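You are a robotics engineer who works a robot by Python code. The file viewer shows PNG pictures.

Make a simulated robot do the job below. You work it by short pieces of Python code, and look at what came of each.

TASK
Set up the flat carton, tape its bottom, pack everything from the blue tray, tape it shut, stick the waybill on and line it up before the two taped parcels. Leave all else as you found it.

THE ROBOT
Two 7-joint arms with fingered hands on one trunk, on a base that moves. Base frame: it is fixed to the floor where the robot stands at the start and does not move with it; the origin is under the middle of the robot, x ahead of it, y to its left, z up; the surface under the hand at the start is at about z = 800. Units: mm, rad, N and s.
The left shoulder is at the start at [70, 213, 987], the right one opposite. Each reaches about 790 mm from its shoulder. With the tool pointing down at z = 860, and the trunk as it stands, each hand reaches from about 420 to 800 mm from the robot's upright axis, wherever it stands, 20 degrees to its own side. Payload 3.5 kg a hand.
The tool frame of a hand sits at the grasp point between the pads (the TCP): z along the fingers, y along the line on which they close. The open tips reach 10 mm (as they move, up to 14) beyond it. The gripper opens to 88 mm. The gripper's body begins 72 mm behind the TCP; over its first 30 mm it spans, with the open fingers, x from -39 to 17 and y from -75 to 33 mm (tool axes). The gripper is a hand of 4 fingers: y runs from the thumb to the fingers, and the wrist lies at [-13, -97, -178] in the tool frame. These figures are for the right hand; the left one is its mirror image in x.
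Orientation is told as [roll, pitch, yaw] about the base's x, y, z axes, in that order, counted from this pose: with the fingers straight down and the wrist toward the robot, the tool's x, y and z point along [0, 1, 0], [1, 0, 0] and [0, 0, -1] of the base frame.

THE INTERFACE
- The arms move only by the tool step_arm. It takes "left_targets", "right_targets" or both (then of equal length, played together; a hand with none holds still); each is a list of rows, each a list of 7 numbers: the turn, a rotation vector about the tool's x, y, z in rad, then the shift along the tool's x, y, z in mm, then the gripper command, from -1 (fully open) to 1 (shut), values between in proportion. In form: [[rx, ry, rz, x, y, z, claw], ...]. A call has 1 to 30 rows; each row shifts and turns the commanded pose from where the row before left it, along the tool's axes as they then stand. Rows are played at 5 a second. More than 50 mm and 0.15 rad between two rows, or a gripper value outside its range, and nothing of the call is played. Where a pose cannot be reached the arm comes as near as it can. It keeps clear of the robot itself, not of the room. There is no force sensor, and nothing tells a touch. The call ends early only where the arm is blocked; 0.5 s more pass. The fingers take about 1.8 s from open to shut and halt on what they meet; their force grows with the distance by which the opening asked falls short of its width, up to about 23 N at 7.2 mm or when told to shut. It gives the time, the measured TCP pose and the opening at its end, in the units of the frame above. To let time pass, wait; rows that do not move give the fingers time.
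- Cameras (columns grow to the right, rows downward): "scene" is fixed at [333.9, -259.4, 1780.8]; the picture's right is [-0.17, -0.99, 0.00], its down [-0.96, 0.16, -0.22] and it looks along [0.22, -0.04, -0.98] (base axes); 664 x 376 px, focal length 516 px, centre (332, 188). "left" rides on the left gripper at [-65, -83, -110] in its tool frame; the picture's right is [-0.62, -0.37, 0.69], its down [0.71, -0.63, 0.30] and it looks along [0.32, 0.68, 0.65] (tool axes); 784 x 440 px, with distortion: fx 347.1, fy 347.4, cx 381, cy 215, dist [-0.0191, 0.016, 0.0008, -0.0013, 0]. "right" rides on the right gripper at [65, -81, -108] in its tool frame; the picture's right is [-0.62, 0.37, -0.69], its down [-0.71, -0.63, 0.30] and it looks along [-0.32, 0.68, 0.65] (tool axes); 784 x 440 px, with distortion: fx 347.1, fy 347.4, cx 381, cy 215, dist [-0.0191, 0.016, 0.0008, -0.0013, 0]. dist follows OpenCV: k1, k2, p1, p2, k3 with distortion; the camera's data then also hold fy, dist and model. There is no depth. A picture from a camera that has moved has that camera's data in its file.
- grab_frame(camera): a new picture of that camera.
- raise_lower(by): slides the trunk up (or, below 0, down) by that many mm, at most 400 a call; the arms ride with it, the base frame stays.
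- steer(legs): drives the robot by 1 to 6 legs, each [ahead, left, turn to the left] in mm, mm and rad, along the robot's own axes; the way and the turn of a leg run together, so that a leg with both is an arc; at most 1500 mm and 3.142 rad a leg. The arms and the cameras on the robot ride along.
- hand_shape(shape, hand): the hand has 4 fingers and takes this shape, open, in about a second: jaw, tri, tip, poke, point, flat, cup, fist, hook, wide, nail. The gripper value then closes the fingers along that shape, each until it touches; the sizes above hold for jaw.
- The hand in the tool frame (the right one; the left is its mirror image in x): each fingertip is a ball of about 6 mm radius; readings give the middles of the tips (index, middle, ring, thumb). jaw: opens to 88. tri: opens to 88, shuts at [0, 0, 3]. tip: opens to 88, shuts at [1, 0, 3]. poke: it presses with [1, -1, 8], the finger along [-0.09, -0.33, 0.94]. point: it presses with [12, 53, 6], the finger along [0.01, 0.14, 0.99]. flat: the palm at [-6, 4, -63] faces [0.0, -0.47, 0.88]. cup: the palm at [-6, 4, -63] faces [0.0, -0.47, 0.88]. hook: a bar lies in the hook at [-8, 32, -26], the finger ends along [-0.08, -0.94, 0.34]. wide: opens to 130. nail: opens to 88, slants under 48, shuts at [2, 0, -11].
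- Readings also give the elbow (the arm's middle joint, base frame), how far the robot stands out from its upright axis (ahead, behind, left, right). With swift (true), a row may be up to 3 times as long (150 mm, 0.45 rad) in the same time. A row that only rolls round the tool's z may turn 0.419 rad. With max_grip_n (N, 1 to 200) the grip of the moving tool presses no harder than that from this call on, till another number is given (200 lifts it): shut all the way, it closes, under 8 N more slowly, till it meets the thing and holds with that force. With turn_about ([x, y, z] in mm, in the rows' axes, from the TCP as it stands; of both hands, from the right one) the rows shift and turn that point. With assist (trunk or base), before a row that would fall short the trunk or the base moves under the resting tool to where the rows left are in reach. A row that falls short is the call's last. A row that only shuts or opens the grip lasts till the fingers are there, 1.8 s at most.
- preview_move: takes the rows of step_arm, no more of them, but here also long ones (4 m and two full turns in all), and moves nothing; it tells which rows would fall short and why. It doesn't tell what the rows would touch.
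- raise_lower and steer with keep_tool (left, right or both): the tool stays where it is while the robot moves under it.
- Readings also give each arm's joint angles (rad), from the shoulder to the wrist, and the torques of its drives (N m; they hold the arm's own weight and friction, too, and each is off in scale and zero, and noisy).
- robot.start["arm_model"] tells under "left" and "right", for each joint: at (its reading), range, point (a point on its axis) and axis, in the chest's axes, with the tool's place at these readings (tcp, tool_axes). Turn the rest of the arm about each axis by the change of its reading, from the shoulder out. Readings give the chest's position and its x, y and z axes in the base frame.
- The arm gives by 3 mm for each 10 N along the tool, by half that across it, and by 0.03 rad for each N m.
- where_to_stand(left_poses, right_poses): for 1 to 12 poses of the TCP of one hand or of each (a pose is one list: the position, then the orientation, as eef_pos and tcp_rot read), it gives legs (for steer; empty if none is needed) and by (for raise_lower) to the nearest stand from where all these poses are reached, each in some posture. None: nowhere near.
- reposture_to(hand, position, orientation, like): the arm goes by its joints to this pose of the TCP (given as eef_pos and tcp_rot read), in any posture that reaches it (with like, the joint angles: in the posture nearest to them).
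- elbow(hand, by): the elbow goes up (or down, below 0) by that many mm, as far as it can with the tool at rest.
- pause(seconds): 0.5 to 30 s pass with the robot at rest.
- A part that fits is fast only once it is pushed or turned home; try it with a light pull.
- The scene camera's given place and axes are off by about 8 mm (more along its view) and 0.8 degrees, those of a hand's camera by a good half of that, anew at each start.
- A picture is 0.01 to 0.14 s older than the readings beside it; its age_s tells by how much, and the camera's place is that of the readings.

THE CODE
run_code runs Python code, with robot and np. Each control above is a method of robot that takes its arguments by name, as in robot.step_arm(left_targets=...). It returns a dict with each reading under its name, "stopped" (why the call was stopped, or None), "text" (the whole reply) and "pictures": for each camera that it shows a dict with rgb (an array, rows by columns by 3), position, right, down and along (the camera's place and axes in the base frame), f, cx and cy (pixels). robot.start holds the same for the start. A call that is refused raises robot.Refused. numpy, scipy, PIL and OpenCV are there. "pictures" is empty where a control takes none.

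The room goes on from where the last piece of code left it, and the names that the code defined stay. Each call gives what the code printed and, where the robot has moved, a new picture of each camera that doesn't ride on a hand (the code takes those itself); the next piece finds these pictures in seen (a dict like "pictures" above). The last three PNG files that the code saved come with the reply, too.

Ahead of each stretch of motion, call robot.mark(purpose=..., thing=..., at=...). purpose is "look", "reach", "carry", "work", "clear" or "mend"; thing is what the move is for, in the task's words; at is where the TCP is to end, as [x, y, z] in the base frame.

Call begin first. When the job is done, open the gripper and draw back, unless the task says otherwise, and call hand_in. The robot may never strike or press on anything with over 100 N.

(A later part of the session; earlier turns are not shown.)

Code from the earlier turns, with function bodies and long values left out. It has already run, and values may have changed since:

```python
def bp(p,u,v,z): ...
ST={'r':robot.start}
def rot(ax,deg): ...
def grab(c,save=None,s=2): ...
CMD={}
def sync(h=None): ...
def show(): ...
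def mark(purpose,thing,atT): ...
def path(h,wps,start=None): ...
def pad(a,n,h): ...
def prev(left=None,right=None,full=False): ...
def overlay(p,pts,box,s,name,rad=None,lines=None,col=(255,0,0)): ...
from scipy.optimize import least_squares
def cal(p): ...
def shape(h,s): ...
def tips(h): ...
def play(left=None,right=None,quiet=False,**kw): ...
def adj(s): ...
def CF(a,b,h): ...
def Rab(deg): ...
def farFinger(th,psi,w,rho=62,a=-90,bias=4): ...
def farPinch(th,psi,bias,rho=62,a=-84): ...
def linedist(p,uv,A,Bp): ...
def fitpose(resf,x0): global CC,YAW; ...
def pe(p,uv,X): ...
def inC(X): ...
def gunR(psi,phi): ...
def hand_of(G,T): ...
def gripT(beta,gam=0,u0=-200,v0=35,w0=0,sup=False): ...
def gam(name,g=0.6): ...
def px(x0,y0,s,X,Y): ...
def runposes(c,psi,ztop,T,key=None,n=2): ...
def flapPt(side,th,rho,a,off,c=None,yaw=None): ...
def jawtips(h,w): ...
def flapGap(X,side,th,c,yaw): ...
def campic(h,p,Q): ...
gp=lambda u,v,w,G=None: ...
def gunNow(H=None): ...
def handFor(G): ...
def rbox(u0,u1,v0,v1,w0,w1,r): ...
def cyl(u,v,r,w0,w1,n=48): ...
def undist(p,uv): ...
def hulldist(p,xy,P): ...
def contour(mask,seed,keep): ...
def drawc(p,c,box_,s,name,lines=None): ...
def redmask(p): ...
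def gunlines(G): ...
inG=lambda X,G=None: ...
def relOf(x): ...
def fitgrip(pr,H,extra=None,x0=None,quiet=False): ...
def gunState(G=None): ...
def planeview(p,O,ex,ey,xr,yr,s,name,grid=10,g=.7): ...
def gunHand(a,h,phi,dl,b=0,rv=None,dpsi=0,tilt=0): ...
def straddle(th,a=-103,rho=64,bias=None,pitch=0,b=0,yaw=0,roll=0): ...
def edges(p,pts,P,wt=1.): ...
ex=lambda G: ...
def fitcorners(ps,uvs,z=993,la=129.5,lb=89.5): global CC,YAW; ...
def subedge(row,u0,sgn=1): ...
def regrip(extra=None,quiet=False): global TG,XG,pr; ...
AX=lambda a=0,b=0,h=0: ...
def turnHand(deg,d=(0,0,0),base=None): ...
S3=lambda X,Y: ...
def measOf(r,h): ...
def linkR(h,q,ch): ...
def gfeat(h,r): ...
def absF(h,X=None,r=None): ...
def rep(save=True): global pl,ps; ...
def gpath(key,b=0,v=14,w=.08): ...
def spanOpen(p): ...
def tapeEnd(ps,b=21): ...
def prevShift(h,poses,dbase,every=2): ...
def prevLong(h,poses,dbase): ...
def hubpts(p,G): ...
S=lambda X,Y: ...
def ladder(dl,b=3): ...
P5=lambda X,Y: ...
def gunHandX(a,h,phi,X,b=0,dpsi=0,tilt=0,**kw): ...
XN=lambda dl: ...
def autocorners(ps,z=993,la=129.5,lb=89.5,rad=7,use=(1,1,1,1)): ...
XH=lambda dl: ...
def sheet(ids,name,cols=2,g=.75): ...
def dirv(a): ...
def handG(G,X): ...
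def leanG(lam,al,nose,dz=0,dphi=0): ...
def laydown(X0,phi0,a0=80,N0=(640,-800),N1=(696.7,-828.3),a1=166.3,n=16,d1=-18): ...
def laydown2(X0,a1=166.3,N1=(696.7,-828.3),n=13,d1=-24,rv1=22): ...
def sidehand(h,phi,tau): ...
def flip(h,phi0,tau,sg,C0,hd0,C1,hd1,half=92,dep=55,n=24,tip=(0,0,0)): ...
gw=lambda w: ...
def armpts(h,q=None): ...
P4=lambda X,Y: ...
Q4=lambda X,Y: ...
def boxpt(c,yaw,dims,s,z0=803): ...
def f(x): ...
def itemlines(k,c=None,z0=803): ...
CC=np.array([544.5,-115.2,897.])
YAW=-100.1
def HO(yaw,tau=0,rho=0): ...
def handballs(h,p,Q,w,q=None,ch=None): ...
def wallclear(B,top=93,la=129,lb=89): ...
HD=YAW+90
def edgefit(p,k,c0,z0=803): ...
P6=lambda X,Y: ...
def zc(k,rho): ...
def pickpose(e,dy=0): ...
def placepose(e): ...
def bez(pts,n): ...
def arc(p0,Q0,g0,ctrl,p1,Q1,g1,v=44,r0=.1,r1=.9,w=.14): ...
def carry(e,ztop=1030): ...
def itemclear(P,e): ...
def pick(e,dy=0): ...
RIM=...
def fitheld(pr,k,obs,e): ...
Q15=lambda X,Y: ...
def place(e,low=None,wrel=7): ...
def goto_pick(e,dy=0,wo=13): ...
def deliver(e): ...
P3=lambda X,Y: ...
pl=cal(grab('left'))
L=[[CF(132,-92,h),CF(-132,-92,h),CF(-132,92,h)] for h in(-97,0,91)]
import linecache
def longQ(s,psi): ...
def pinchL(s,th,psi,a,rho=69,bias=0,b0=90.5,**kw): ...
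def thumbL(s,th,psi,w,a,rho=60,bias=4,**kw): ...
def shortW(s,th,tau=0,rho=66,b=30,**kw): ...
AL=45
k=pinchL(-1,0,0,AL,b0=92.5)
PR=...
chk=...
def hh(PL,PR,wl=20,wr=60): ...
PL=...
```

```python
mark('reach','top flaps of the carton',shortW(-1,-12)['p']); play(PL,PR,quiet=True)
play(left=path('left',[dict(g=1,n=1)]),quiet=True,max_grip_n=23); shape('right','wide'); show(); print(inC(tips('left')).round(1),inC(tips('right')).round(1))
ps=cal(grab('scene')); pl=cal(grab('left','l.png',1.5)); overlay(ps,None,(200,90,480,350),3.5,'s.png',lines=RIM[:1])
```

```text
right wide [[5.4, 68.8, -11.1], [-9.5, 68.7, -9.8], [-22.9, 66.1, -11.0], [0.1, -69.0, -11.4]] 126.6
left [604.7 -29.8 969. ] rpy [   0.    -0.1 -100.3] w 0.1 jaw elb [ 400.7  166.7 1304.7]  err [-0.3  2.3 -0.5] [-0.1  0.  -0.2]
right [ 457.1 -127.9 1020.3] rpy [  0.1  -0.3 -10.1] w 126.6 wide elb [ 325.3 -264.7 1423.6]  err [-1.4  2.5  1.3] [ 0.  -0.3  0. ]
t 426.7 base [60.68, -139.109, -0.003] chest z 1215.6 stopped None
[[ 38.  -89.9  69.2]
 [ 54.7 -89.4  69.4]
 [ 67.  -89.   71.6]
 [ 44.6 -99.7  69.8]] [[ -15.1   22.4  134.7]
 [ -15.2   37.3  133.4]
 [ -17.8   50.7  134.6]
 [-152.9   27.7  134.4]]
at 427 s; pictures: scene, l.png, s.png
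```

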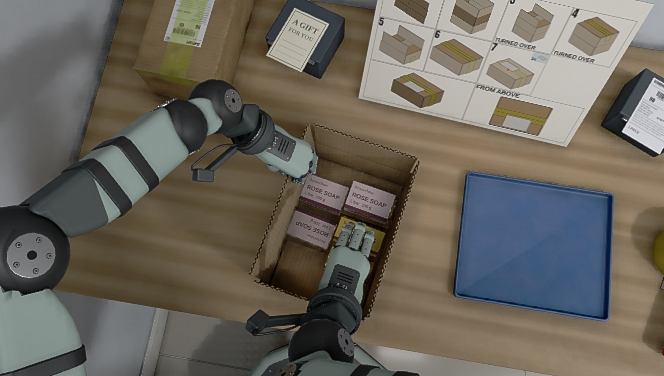

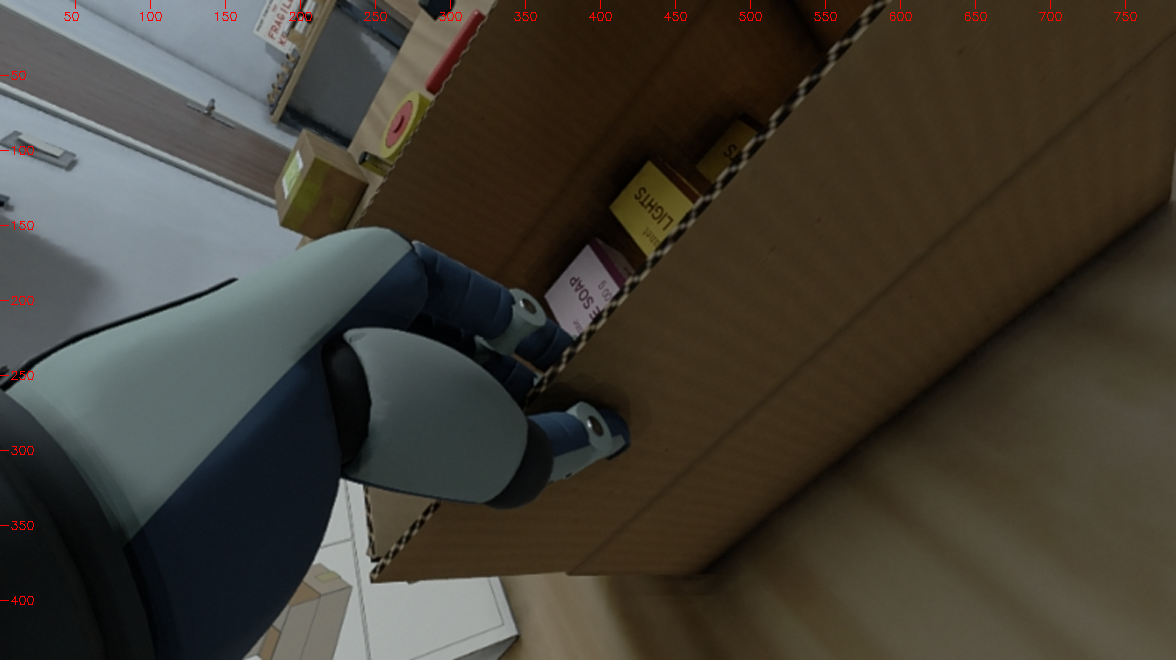

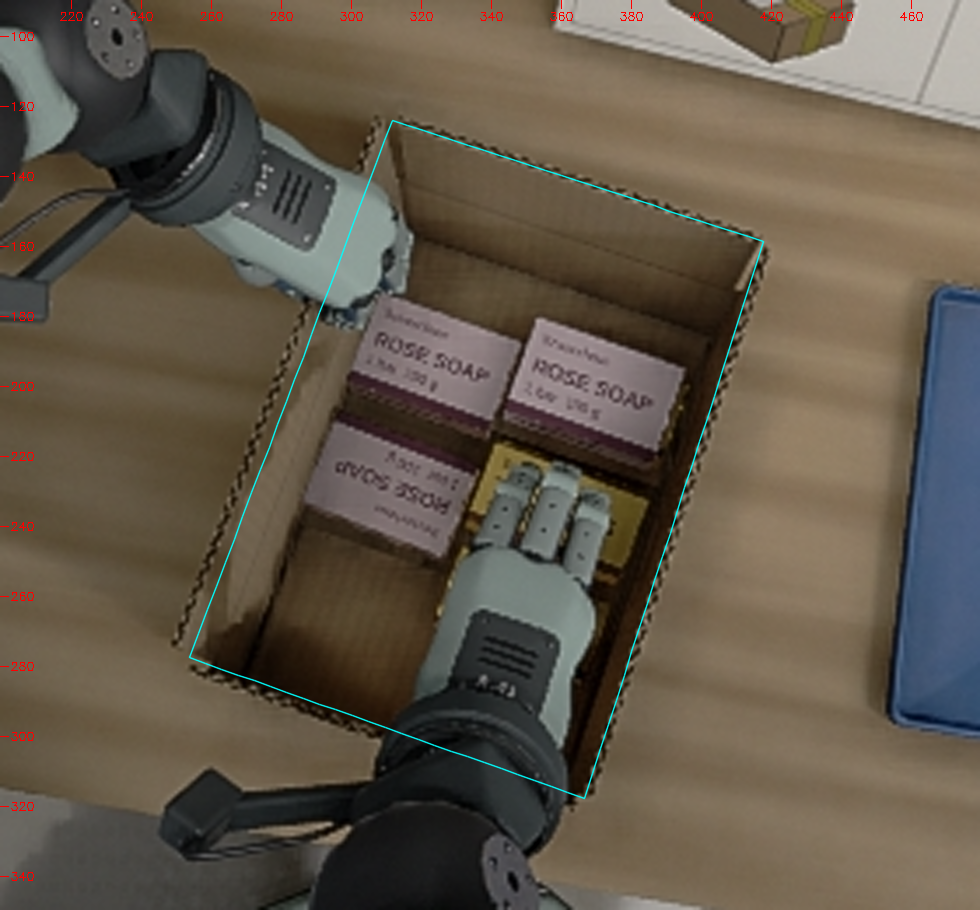

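```python
P=path('right',[shortW(-1,-12,rho=70,v=28)]+[shortW(-1,th,rho=r_,n=1) for th,r_ in[(-4,70),(5,69),(15,68),(26,66),(38,65),(50,64),(63,63),(76,63),(88,63),(100,63)]]); r=prev(right=P)
if 'every row is in reach' in r['text']:
    mark('work','fold the near short flap',P[-1][0]); play(right=P); print(absF('right')@rot('z',HD),inC(tips('right')).round(1)); pr=cal(grab('right','r.png',1.5)); ps=cal(grab('scene')); overlay(ps,None,(200,90,480,350),3.5,'s.png',lines=RIM[:1])
```

```text
every row is in reach
right fingertips at the last pose, as now bent (base frame): [[528.0, -343.0, 895.0], [520.0, -356.0, 892.0], [512.0, -366.0, 894.0], [404.0, -280.0, 894.0]]
left [605.7 -30.8 967.7] rpy [   0.    -0.1 -100.2] w 0.1 jaw elb [ 399.9  163.4 1304.1]  err [ 0.7  1.2 -1.8] [-0.1  0.  -0.1]
right [ 540.8 -144.2  883.6] rpy [  0.1   0.1 -10. ] w 129.2 wide elb [ 404.6 -272.8 1299.9]  err [-0.8  0.9  2.7] [0.1 0.  0.1]
t 429.8 base [60.775, -139.076, -0.003] chest z 1215.2 stopped None
[ 3.1 -0.6 -4.4] [[ 70.8  24.3  -1.9]
 [ 72.5  38.8  -2.5]
 [ 72.   52.6   0.8]
 [-69.6  28.1   0.2]]
at 430 s; pictures: scene, r.png, s.png
```

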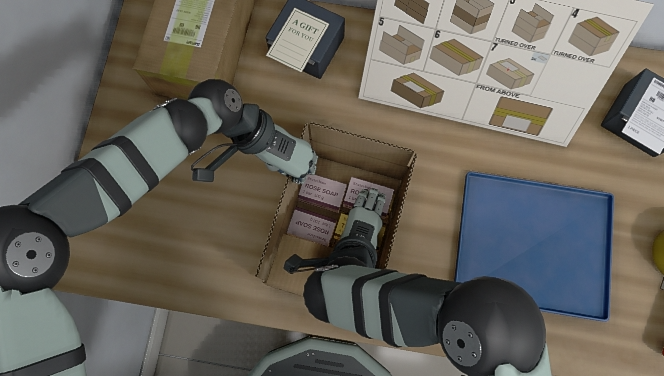

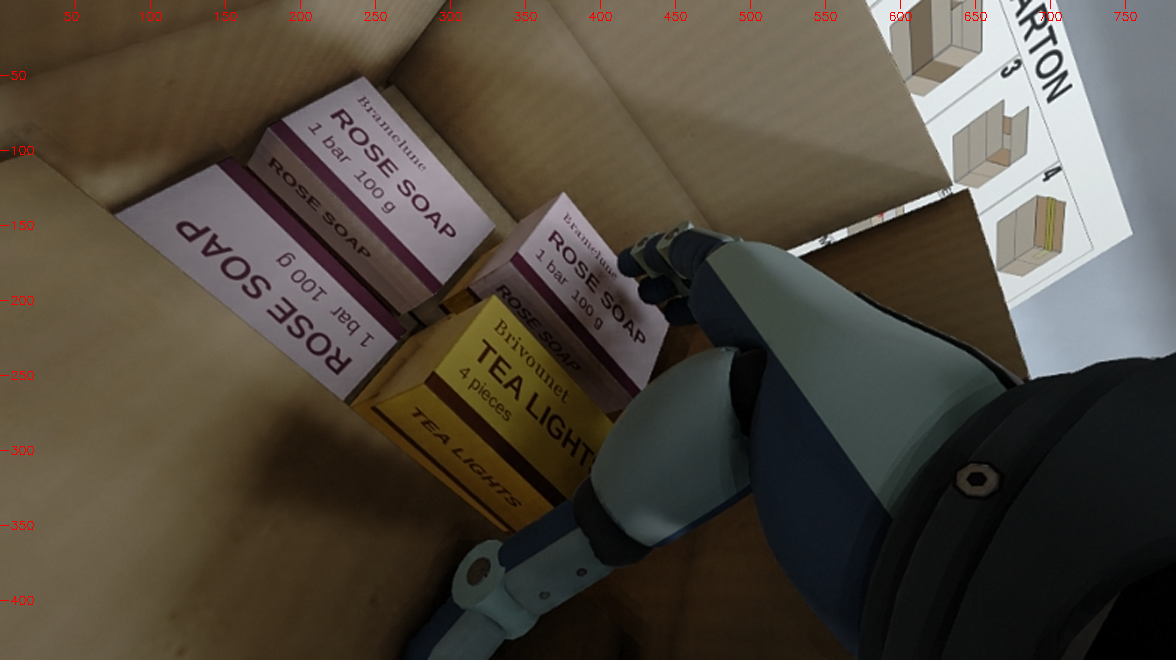

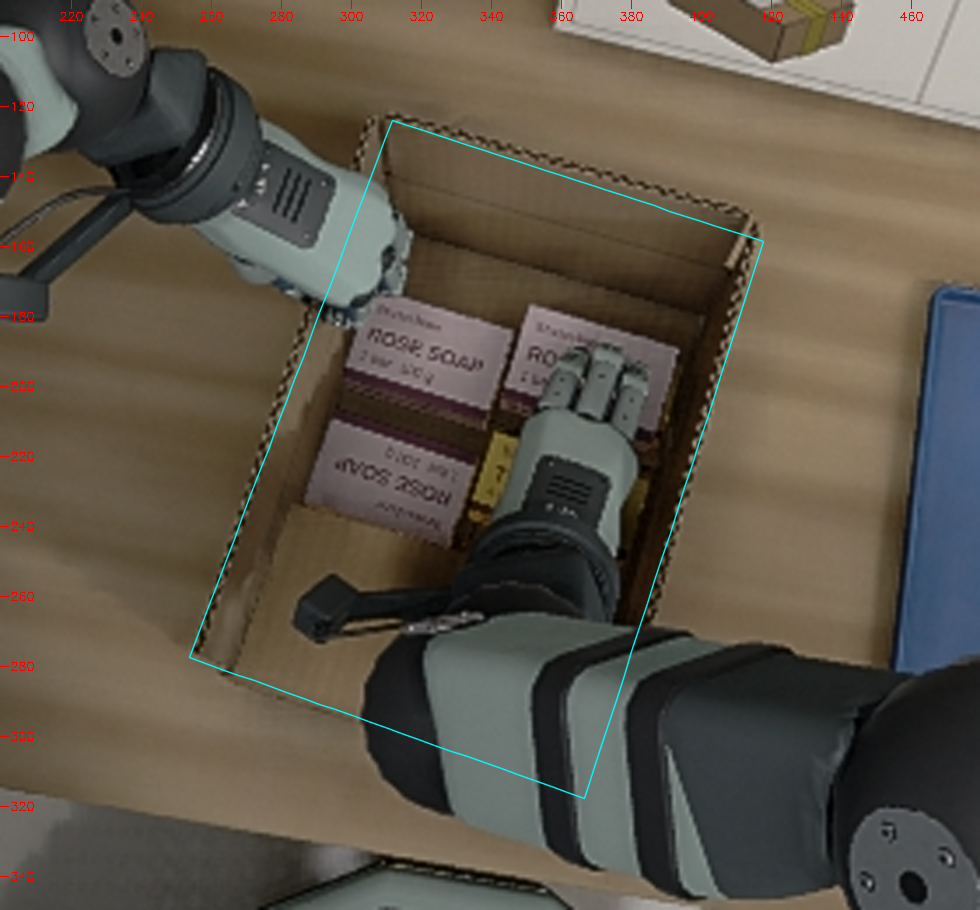

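```python
P35=lambda X,Y:px(200,90,3.5,X,Y)
def refit(obs):
    global CC,YAW,HD
    P=[(bp(ps,*uv,897+h)[:2],np.array([b,a])) for uv,(a,b,h) in obs]
    s=least_squares(lambda x:np.concatenate([x[:2]+rot('z',x[2])[:2,:2]@m-p for p,m in P]),[CC[0],CC[1],YAW]); CC=np.array([*s.x[:2],897.]); YAW=s.x[2]; HD=YAW+90; print('CC',CC,'HD',round(HD,1),s.fun)
refit([(P35(385,117),(131,-87,92)),(P35(748,217),(131,87,92)),(P35(389,236),(129,-89,-91)),(P35(703,315),(129,89,-91))])
P=path('right',[dict(p=CF(0,30,40),R=HO(HD),v=30),dict(p=CF(20,30,100),v=35),dict(p=CF(83,30,105),v=35),shortW(1,-12,rho=70,v=25)]); r=prev(right=P); print(hh([(*CMD['left'],1)],P,0,126))
if 'every row is in reach' in r['text']:
    mark('reach','far short flap',P[-1][0]); play(right=P); print(inC(tips('right')).round(1)); pl=cal(grab('left')); pr=cal(grab('right')); ps=cal(grab('scene'))
    SF=lambda s,th:[CF(s*130.5,-87,-2),CF(s*(130.5-91*np.sin(np.radians(th))),-87,-2+91*np.cos(np.radians(th))),CF(s*(130.5-91*np.sin(np.radians(th))),87,-2+91*np.cos(np.radians(th))),CF(s*130.5,87,-2)]
    overlay(ps,None,(200,90,480,350),3.5,'s.png',lines=[SF(-1,45),SF(1,0)]); overlay(pl,None,(0,0,784,440),1.5,'l.png',lines=[SF(-1,45)]); overlay(pr,None,(0,0,784,440),1.5,'r.png',lines=[SF(-1,45),SF(1,0)])
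```

```text
CC [ 548.2 -116.4  897. ] HD -6.4 [-0.3  1.8  1.9 -0.5  0.3 -1.6 -1.9  0.3]
every row is in reach
right fingertips at the last pose, as now bent (base frame): [[607.0, -377.0, 966.0], [602.0, -391.0, 965.0], [596.0, -403.0, 968.0], [478.0, -320.0, 967.0]]
22.774725881856988
left [605.5 -31.  967.7] rpy [   0.    -0.1 -100.2] w 0.1 jaw elb [ 399.9  163.4 1304.1]  err [ 0.4  1.  -1.8] [-0.1  0.  -0.1]
right [ 628.3 -155.3  953. ] rpy [ 0.1 -0.2 -6.5] w 128.9 wide elb [ 400.  -308.1 1327.8]  err [0.6 0.2 2.2] [ 0.  -0.2 -0.1]
t 432.1 base [60.68, -139.109, -0.003] chest z 1214.2 stopped None
[[153.2  25.   67.8]
 [154.9  39.5  67.2]
 [154.4  53.3  70.5]
 [ 13.4  29.7  70.2]]
at 432 s; pictures: scene, s.png, l.png, r.png
```

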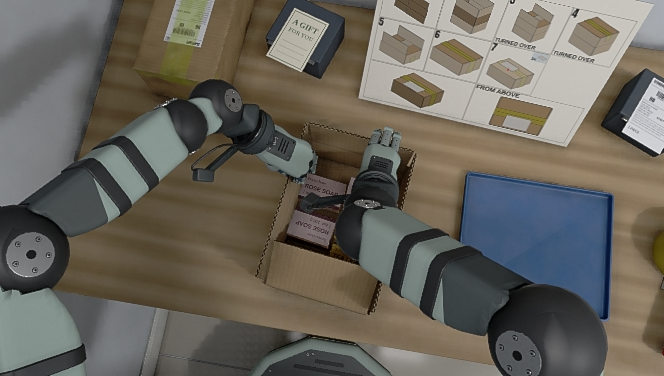

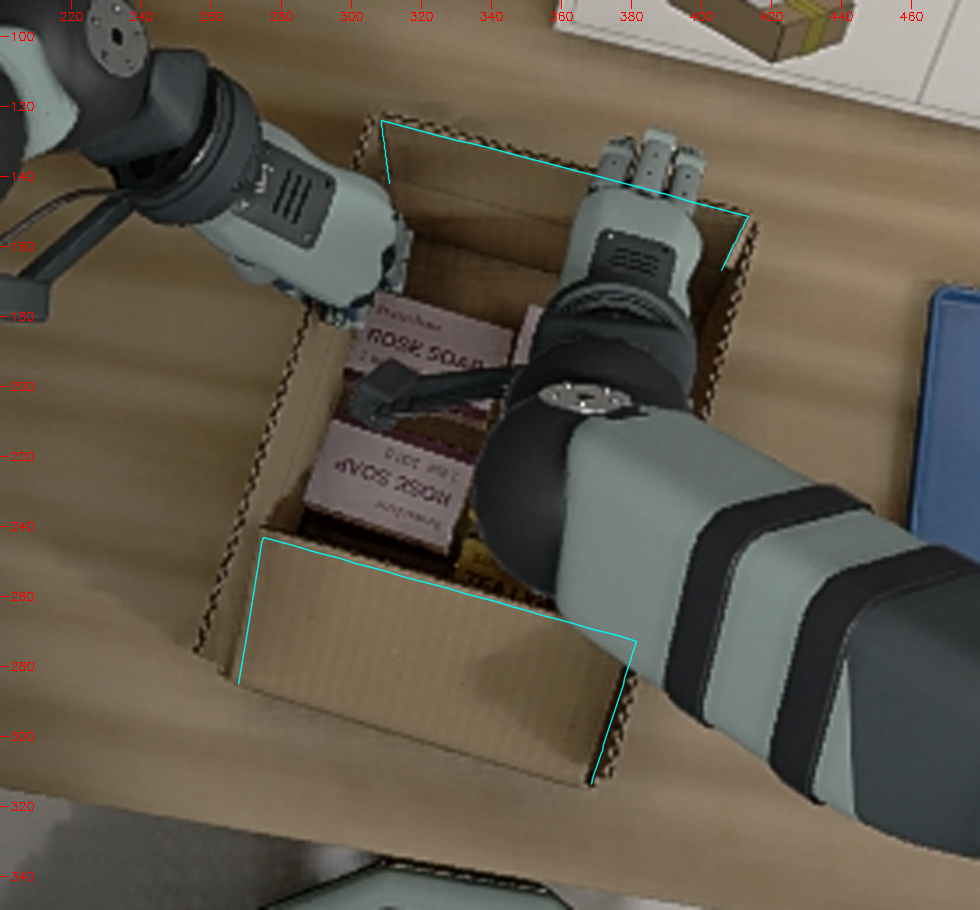

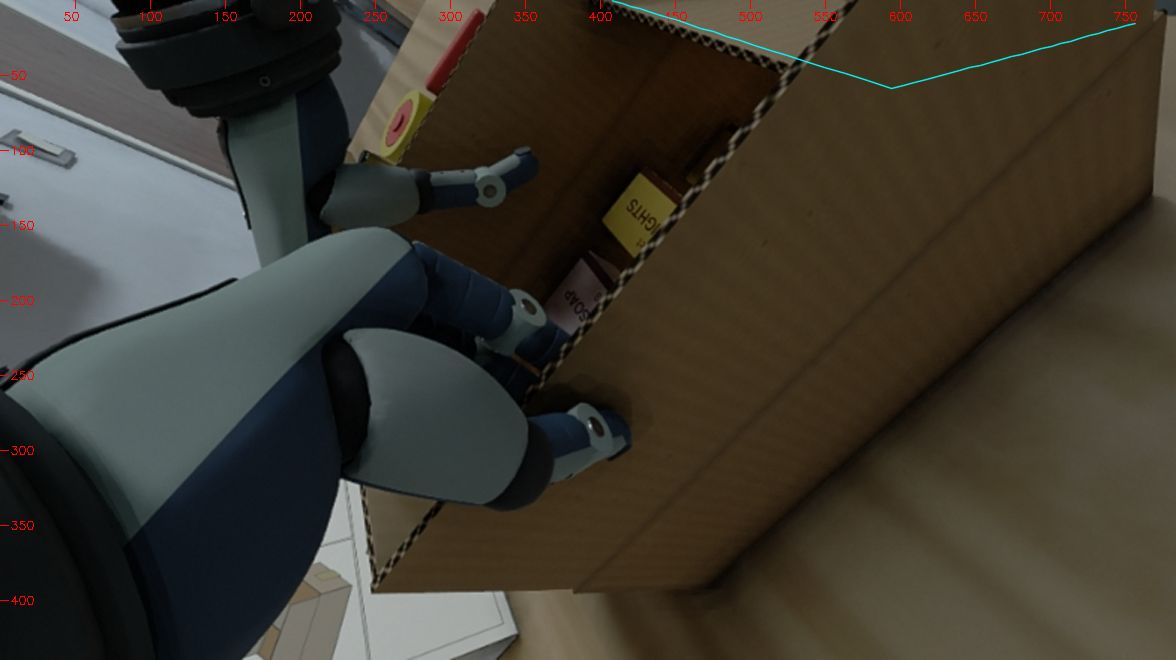

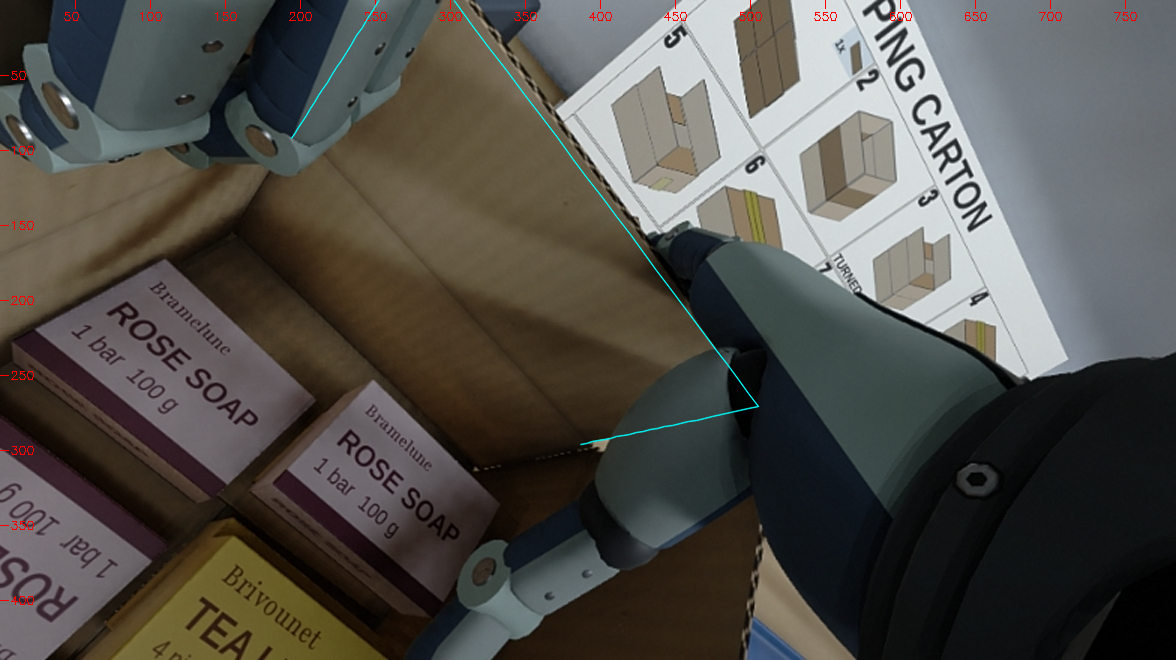

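```python
S=[(-4,0,70),(5,0,70),(15,2,70),(27,5,71),(40,10,72),(53,14,74),(64,15,76),(72,12,76),(80,7,74),(88,2,72),(96,0,70)]
P=path('right',[shortW(1,th,ta,r_,b=32,n=1) for th,ta,r_ in S]); r=prev(right=P); print(hh([(*CMD['left'],1)],P,0,126))
if 'every row is in reach' in r['text']:
    mark('work','fold the far short flap and hold both flat',P[-1][0]); play(right=P); print(absF('right')@rot('z',HD),inC(tips('right')).round(1),inC(tips('left')).round(1)); pr=cal(grab('right')); ps=cal(grab('scene'))
    LF=lambda s,th:[CF(-128,s*90.5,1),CF(-128,s*(90.5-91*np.sin(np.radians(th))),1+91*np.cos(np.radians(th))),CF(128,s*(90.5-91*np.sin(np.radians(th))),1+91*np.cos(np.radians(th))),CF(128,s*90.5,1)]
    overlay(ps,None,(200,90,480,350),3.5,'s.png',lines=[SF(-1,90),SF(1,90),LF(1,0),LF(-1,0)]); overlay(pr,None,(0,0,784,440),1.5,'r.png',lines=[SF(-1,90),SF(1,90)])
```

```text
every row is in reach
right fingertips at the last pose, as now bent (base frame): [[523.0, -339.0, 899.0], [518.0, -353.0, 898.0], [512.0, -364.0, 901.0], [394.0, -283.0, 899.0]]
31.760294435828307
!! ['stopped in row 11 (right hand): the arm was blocked; the commanded pose is now the measured one']
STOPPED stopped in row 11 (right hand): the arm was blocked; the commanded pose is now the measured one
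left [598.8 -30.  968.1] rpy [  -0.7    0.2 -101.1] w 0.1 jaw elb [ 402.2  159.8 1303. ]  err [-6.3  2.  -1.4] [ 0.4  0.7 -1. ]
right [ 557.5 -151.9  924.6] rpy [ 0.6 -7.3 -7.7] w 126.8 wide elb [ 398.1 -277.9 1322.2]  err [22.3 -4.8 40. ] [-0.3 -7.3 -1.2]
t 435.0 base [60.553, -139.047, -0.003] chest z 1215.9 stopped stopped in row 11 (right hand): the arm was blocked; the commanded pose is now the measured one
[-16.1  -2.3 -14.5] [[ 77.5  30.8  45.4]
 [ 76.3  44.1  43.5]
 [ 76.8  58.8  45.6]
 [-58.5  32.8  33. ]] [[ 35.9 -90.2  69.2]
 [ 51.2 -87.1  67.7]
 [ 63.  -84.9  70.7]
 [ 44.5 -98.2  69.4]]
at 435 s; pictures: scene, s.png, r.png
```

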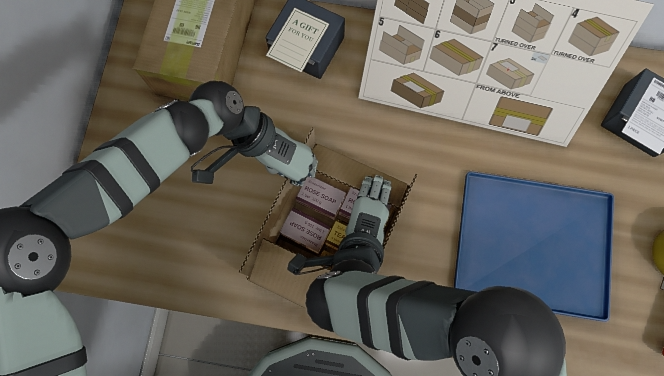

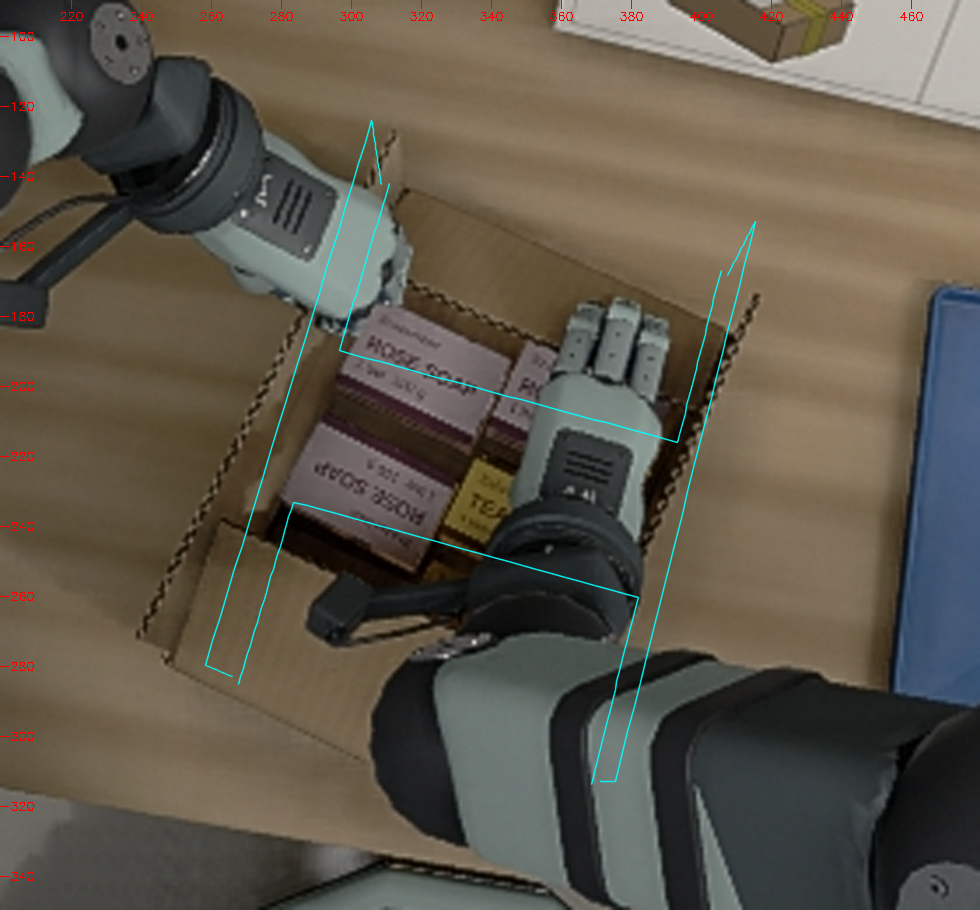

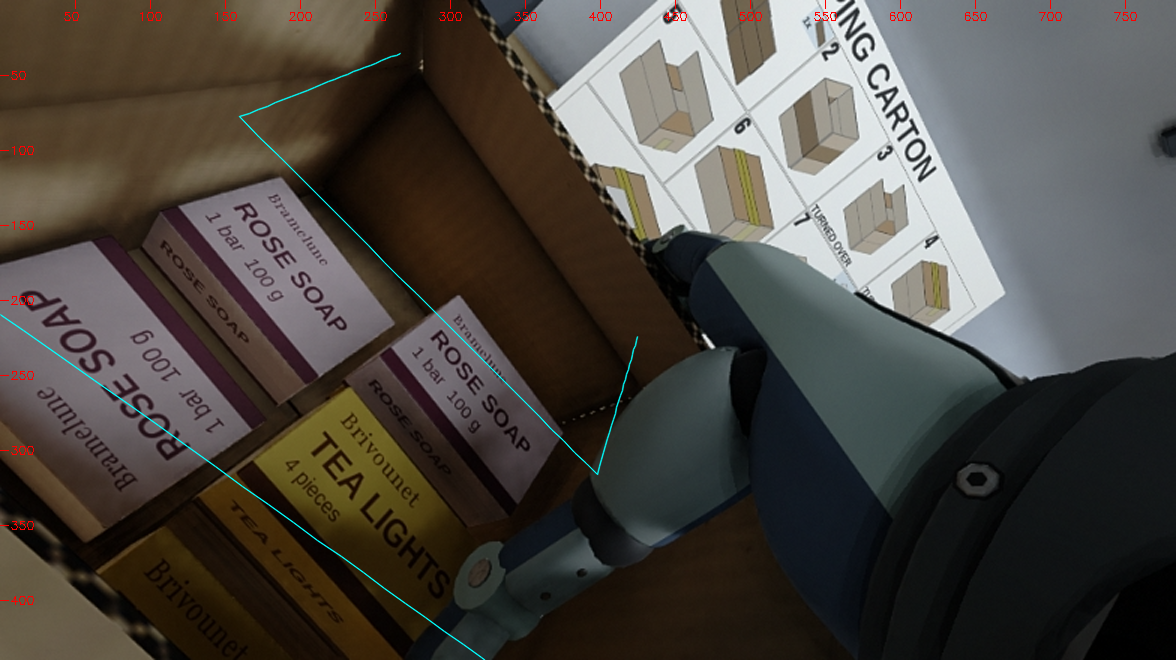

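```python
refit([(P35(405,190),(130.5,-87,0)),(P35(730,330),(130.5,87,0)),(P35(175,665),(-130.5,-87,0))])
print(inC(tips('right')).round(1),inC(tips('left')).round(1))
k=shortW(1,36,14,72,b=32); print(inC(k['p']),inC(CMD['right'][0]))
PR=path('right',[dict(d=AX(8,0,8),n=1),dict(**k,v=14)]); r=prev(right=PR)
```

```text
CC [ 535.2 -103.7  897. ] HD -15.6 [-0.4 -1.9 -0.3  2.8  0.7 -0.9]
[[ 97.3  26.7  45.4]
 [ 98.3  40.1  43.5]
 [101.1  54.4  45.6]
 [-36.6  50.4  33. ]] [[ 37.  -86.   69.2]
 [ 52.5 -85.4  67.7]
 [ 64.5 -85.2  70.7]
 [ 44.2 -95.3  69.4]]
[24.6 32.  67.1] [34.4 40.4 27.6]
every row is in reach
right fingertips at the last pose, as now bent (base frame): [[529.0, -343.0, 946.0], [520.0, -353.0, 946.0], [515.0, -367.0, 949.0], [419.0, -273.0, 989.0]]
at 435 s; pictures: scene
```

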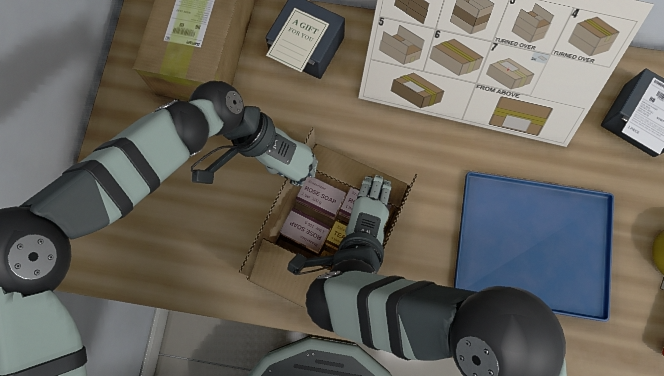

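```python
PR=path('right',[dict(d=AX(8,0,8),n=1),shortW(1,20,12,70,b=37,v=14)])
mark('mend','ease off the blocked far flap',PR[-1][0]); play(right=PR,quiet=True)
AL=12; k=pinchL(-1,0,0,AL,b0=91.5)
mark('mend','shift the pinch on the left flap',k['p']); play(left=path('left',[dict(g=gw(20),n=1),dict(**k,v=14),dict(g=1,n=1)]),max_grip_n=23)
print(inC(tips('right')).round(1),inC(tips('left')).round(1),absF('right')@rot('z',HD)); ps=cal(grab('scene')); pr=cal(grab('right'))
overlay(ps,None,(200,90,480,350),3.5,'s.png',lines=[SF(-1,48),SF(1,25),LF(1,0),LF(-1,0)])
```

```text
left [567.3 -17.1 966.5] rpy [  -0.9    0.1 -106.1] w 0.1 jaw elb [ 389.9  177.4 1316.2]  err [-4.1  1.7 -3. ] [ 0.3  0.8 -0.4]
right [ 564.9 -150.9  956.9] rpy [ -0.5  14.2 -15.4] w 130.0 wide elb [ 398.  -312.1 1341. ]  err [ -2.6   0.2 -10.3] [0.2 2.2 0.3]
t 440.8 base [60.68, -139.109, -0.003] chest z 1216.9 stopped None
[[112.1  32.6  55.4]
 [112.5  46.6  52.9]
 [114.2  60.   56.2]
 [-23.5  37.6  91.2]] [[  2.1 -89.2  65.8]
 [ 16.6 -86.6  66. ]
 [ 30.8 -87.7  69.8]
 [  7.5 -98.8  66.5]] [-1.8 -1.6 -0.4]
at 441 s; pictures: scene, s.png
```

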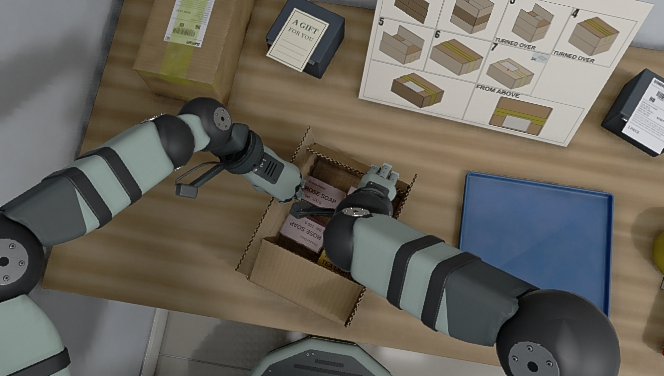

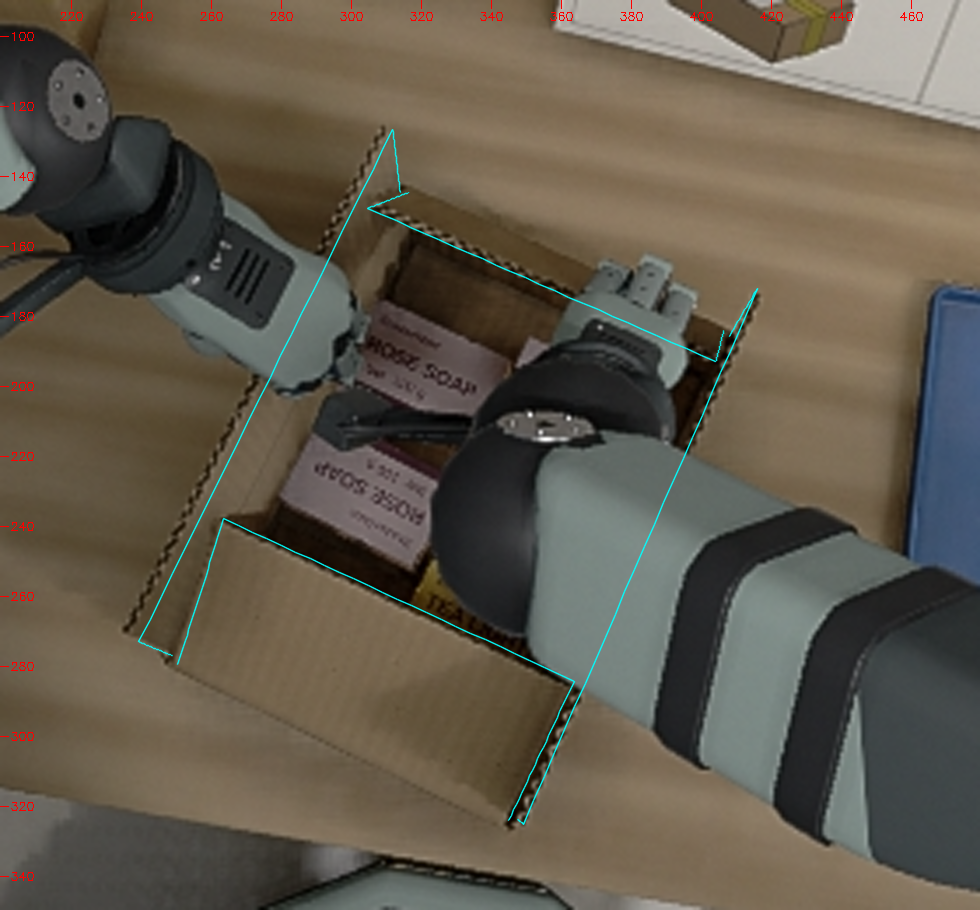

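```python
sync()
P=path('right',[shortW(1,th,ta,r_,b=37,n=1) for th,ta,r_ in [(28,12,67),(36,13,69),(45,14,72),(55,15,75),(65,17,77)]]); r=prev(right=P); print(hh([(*CMD['left'],1)],P,0,126))
if 'every row is in reach' in r['text']:
    mark('work','fold the far short flap',P[-1][0]); play(right=P); print(absF('right')@rot('z',HD),inC(tips('right')).round(1)); ps=cal(grab('scene')); pr=cal(grab('right'))
    overlay(ps,None,(200,90,480,350),3.5,'s.png',lines=[SF(-1,48),SF(1,65),LF(1,0),LF(-1,0)])
```

```text
every row is in reach
right fingertips at the last pose, as now bent (base frame): [[508.0, -334.0, 938.0], [500.0, -345.0, 936.0], [493.0, -357.0, 939.0], [394.0, -261.0, 980.0]]
36.31521754625692
left [567.2 -15.  965.1] rpy [  -0.8    0.2 -106.2] w 0.1 jaw elb [ 389.3  178.2 1317.4]  err [-0.1  2.1 -1.4] [ 0.1 -0.1 -0.1]
right [ 522.3 -135.7  948.4] rpy [  0.1  16.6 -15.7] w 130.0 wide elb [ 400.6 -307.8 1337.8]  err [2.4 2.1 3.8] [-0.1 -0.4 -0.1]
t 442.4 base [60.775, -139.076, -0.003] chest z 1217.4 stopped None
[-5.6 -1.3 -4. ] [[ 66.8  29.9  44.1]
 [ 67.6  44.6  42.6]
 [ 68.7  57.3  44.5]
 [-67.3  34.2  85.3]]
at 443 s; pictures: scene, s.png
```

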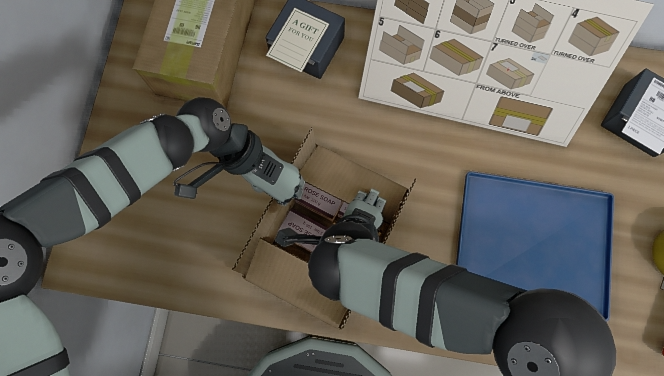

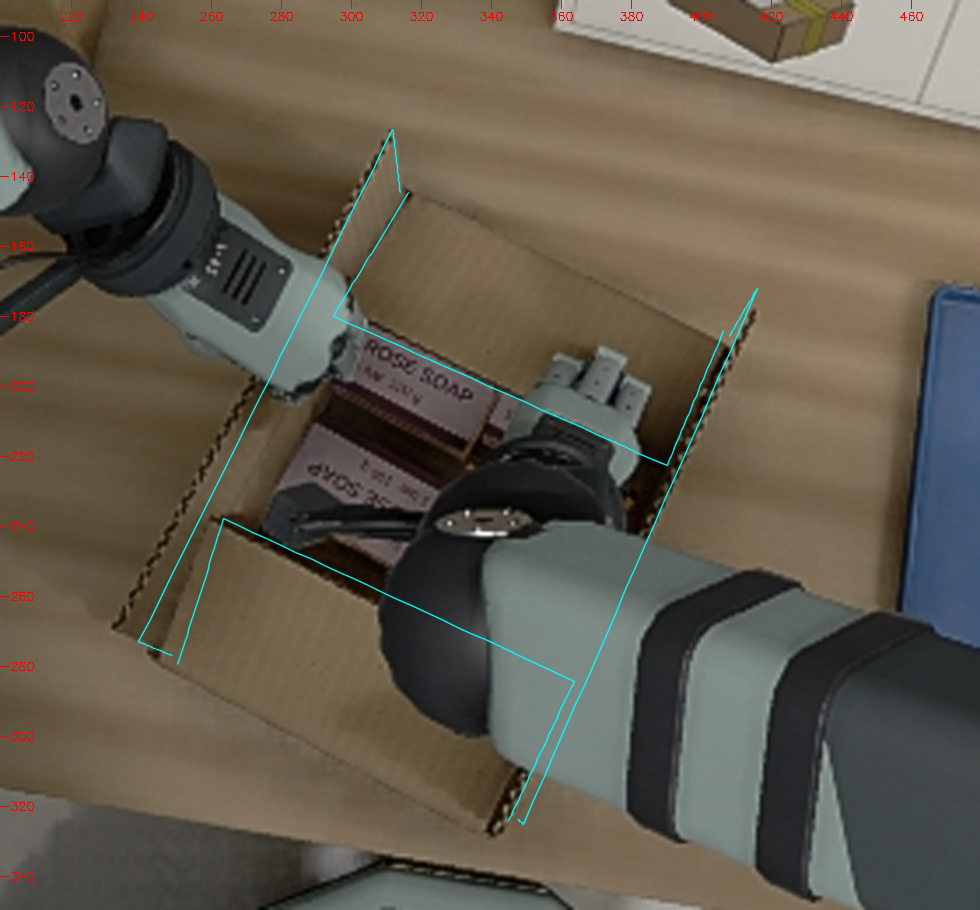

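```python
refit([(P35(408,192),(130.5,-87,0)),(P35(728,348),(130.5,87,0)),(P35(160,660),(-130.5,-87,0)),(P35(488,832),(-130.5,87,0))]); print(inC(tips('right')).round(1),inC(tips('left')).round(1))
S=[(70,20,78),(79,23,79),(85,22,78),(89,16,77),(91,10,76),(93,5,75),(96,0,73)]
P=path('right',[shortW(1,th,ta,r_,b=38,n=1) for th,ta,r_ in S]); r=prev(right=P); print(hh([(*CMD['left'],1)],P,0,126),[inC(a+b@np.array([0,-69.5,-11])).round().tolist() for a,b,_ in P])
if 'every row is in reach' in r['text']:
    mark('work','hold both short flaps flat',P[-1][0]); play(right=P); print(absF('right')@rot('z',HD),inC(tips('right')).round(1)); ps=cal(grab('scene')); pr=cal(grab('right'))
    overlay(ps,None,(200,90,480,350),3.5,'s.png',lines=[SF(-1,90),SF(1,90),LF(1,0),LF(-1,0)]); overlay(pr,None,(0,0,784,440),1.5,'r.png',lines=[SF(-1,90),SF(1,90)])
```

```text
CC [ 531.4 -100.1  897. ] HD -17.9 [-1.6 -2.5  0.5  2.7  0.4 -0.9  0.8  0.7]
[[ 72.7  29.6  44.1]
 [ 74.1  44.2  42.6]
 [ 75.6  56.9  44.5]
 [-61.2  39.1  85.3]] [[  1.8 -88.7  65.5]
 [ 17.5 -88.   64.2]
 [ 31.4 -88.4  68.5]
 [  8.2 -99.   66.4]]
every row is in reach
right fingertips at the last pose, as now bent (base frame): [[496.0, -327.0, 898.0], [488.0, -339.0, 898.0], [480.0, -349.0, 900.0], [380.0, -246.0, 899.0]]
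39.480737037395826 [[-71.0, 38.0, 80.0], [-73.0, 38.0, 75.0], [-75.0, 38.0, 65.0], [-80.0, 38.0, 46.0], [-83.0, 38.0, 29.0], [-83.0, 38.0, 14.0], [-82.0, 38.0, -2.0]]
left [567.1 -15.3 965.2] rpy [  -0.7    0.1 -106.2] w 0.1 jaw elb [ 389.5  179.8 1318. ]  err [-0.2  1.8 -1.3] [-0.1 -0.1 -0.2]
right [ 507.2 -130.5  889.8] rpy [ -0.1   0.5 -17.6] w 129.9 wide elb [ 400.1 -248.2 1286.4]  err [-0.7  2.   5.5] [0.  0.5 0.3]
t 444.4 base [60.68, -139.109, -0.003] chest z 1216.9 stopped None
[-0.3 -1.2 -6.7] [[ 56.1  31.5   5.3]
 [ 55.1  45.8   3.4]
 [ 58.   58.9   6.4]
 [-85.1  37.9   7.1]]
at 444 s; pictures: scene, s.png, r.png
```

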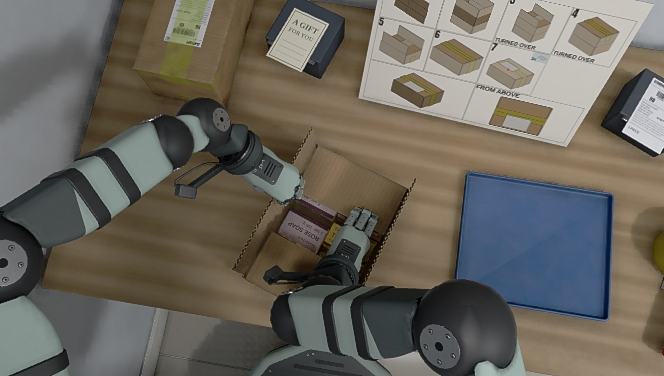

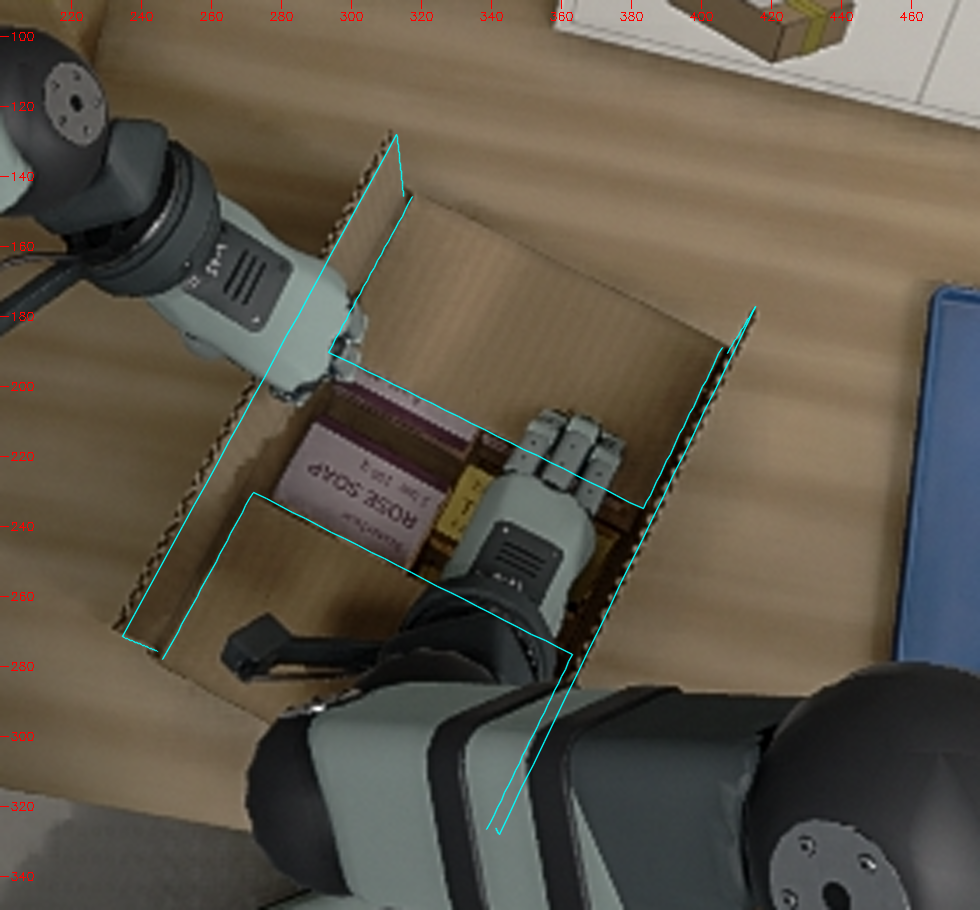

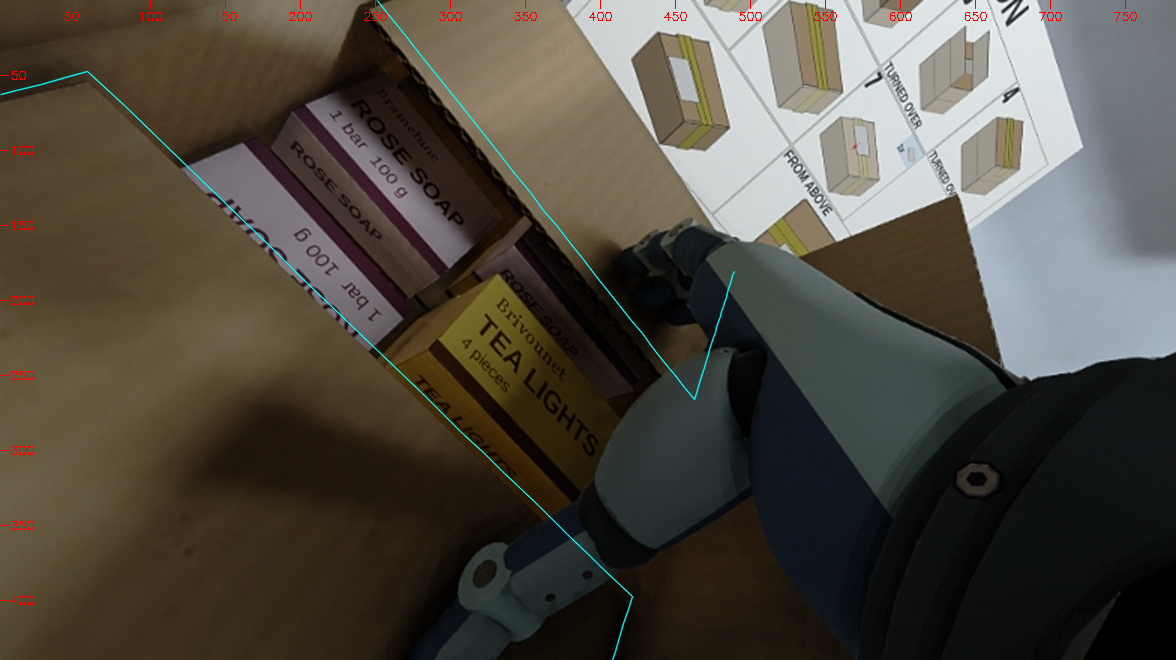

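```python
AL=9
P=path('left',[pinchL(-1,th,ps_,AL,rho=66,bias=bi,n=1) for th,ps_,bi in[(3,0,1),(10,2,2),(18,5,3),(26,8,3),(34,11,4),(41,13,4),(48,15,4)]]); r=prev(left=P); print(hh(P,[(*CMD['right'],1)],0,126))
if 'every row is in reach' in r['text']:
    mark('work','fold the left long flap',P[-1][0]); play(left=P); print(absF('left')@rot('z',HD),absF('right')@rot('z',HD),inC(tips('left')).round(1)); ps=cal(grab('scene')); pr=cal(grab('right'))
    overlay(ps,None,(200,90,480,350),3.5,'s.png',lines=[SF(-1,90),SF(1,90),LF(1,0),LF(-1,48)]); overlay(pr,None,(0,0,784,440),1.5,'r.png',lines=[LF(-1,48)])
```

```text
every row is in reach
left fingertips at the last pose, as now bent (base frame): [[496.0, -239.0, 937.0], [508.0, -249.0, 937.0], [518.0, -259.0, 939.0], [506.0, -235.0, 941.0]]
18.29729989308362
left [554.1 -58.7 947.8] rpy [   0.7   16.7 -107.4] w 0.1 jaw elb [ 397.6  104.7 1344.1]  err [1.6 5.3 7.2] [ 1.4 -1.1  0.2]
right [ 506.8 -130.8  890.1] rpy [ -0.1   0.1 -17.7] w 130.0 wide elb [ 402.9 -252.4 1282.3]  err [-1.1  1.7  5.8] [-0.1  0.1  0.1]
t 446.3 base [60.742, -138.981, -0.003] chest z 1217.6 stopped None
[  5.1 -11.4 -16.7] [-1.   0.7 -8. ] [[  4.  -45.4  46.6]
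 [ 20.  -44.7  47.5]
 [ 32.2 -43.1  48.7]
 [  8.7 -56.3  50.3]]
at 446 s; pictures: scene, s.png, r.png
```

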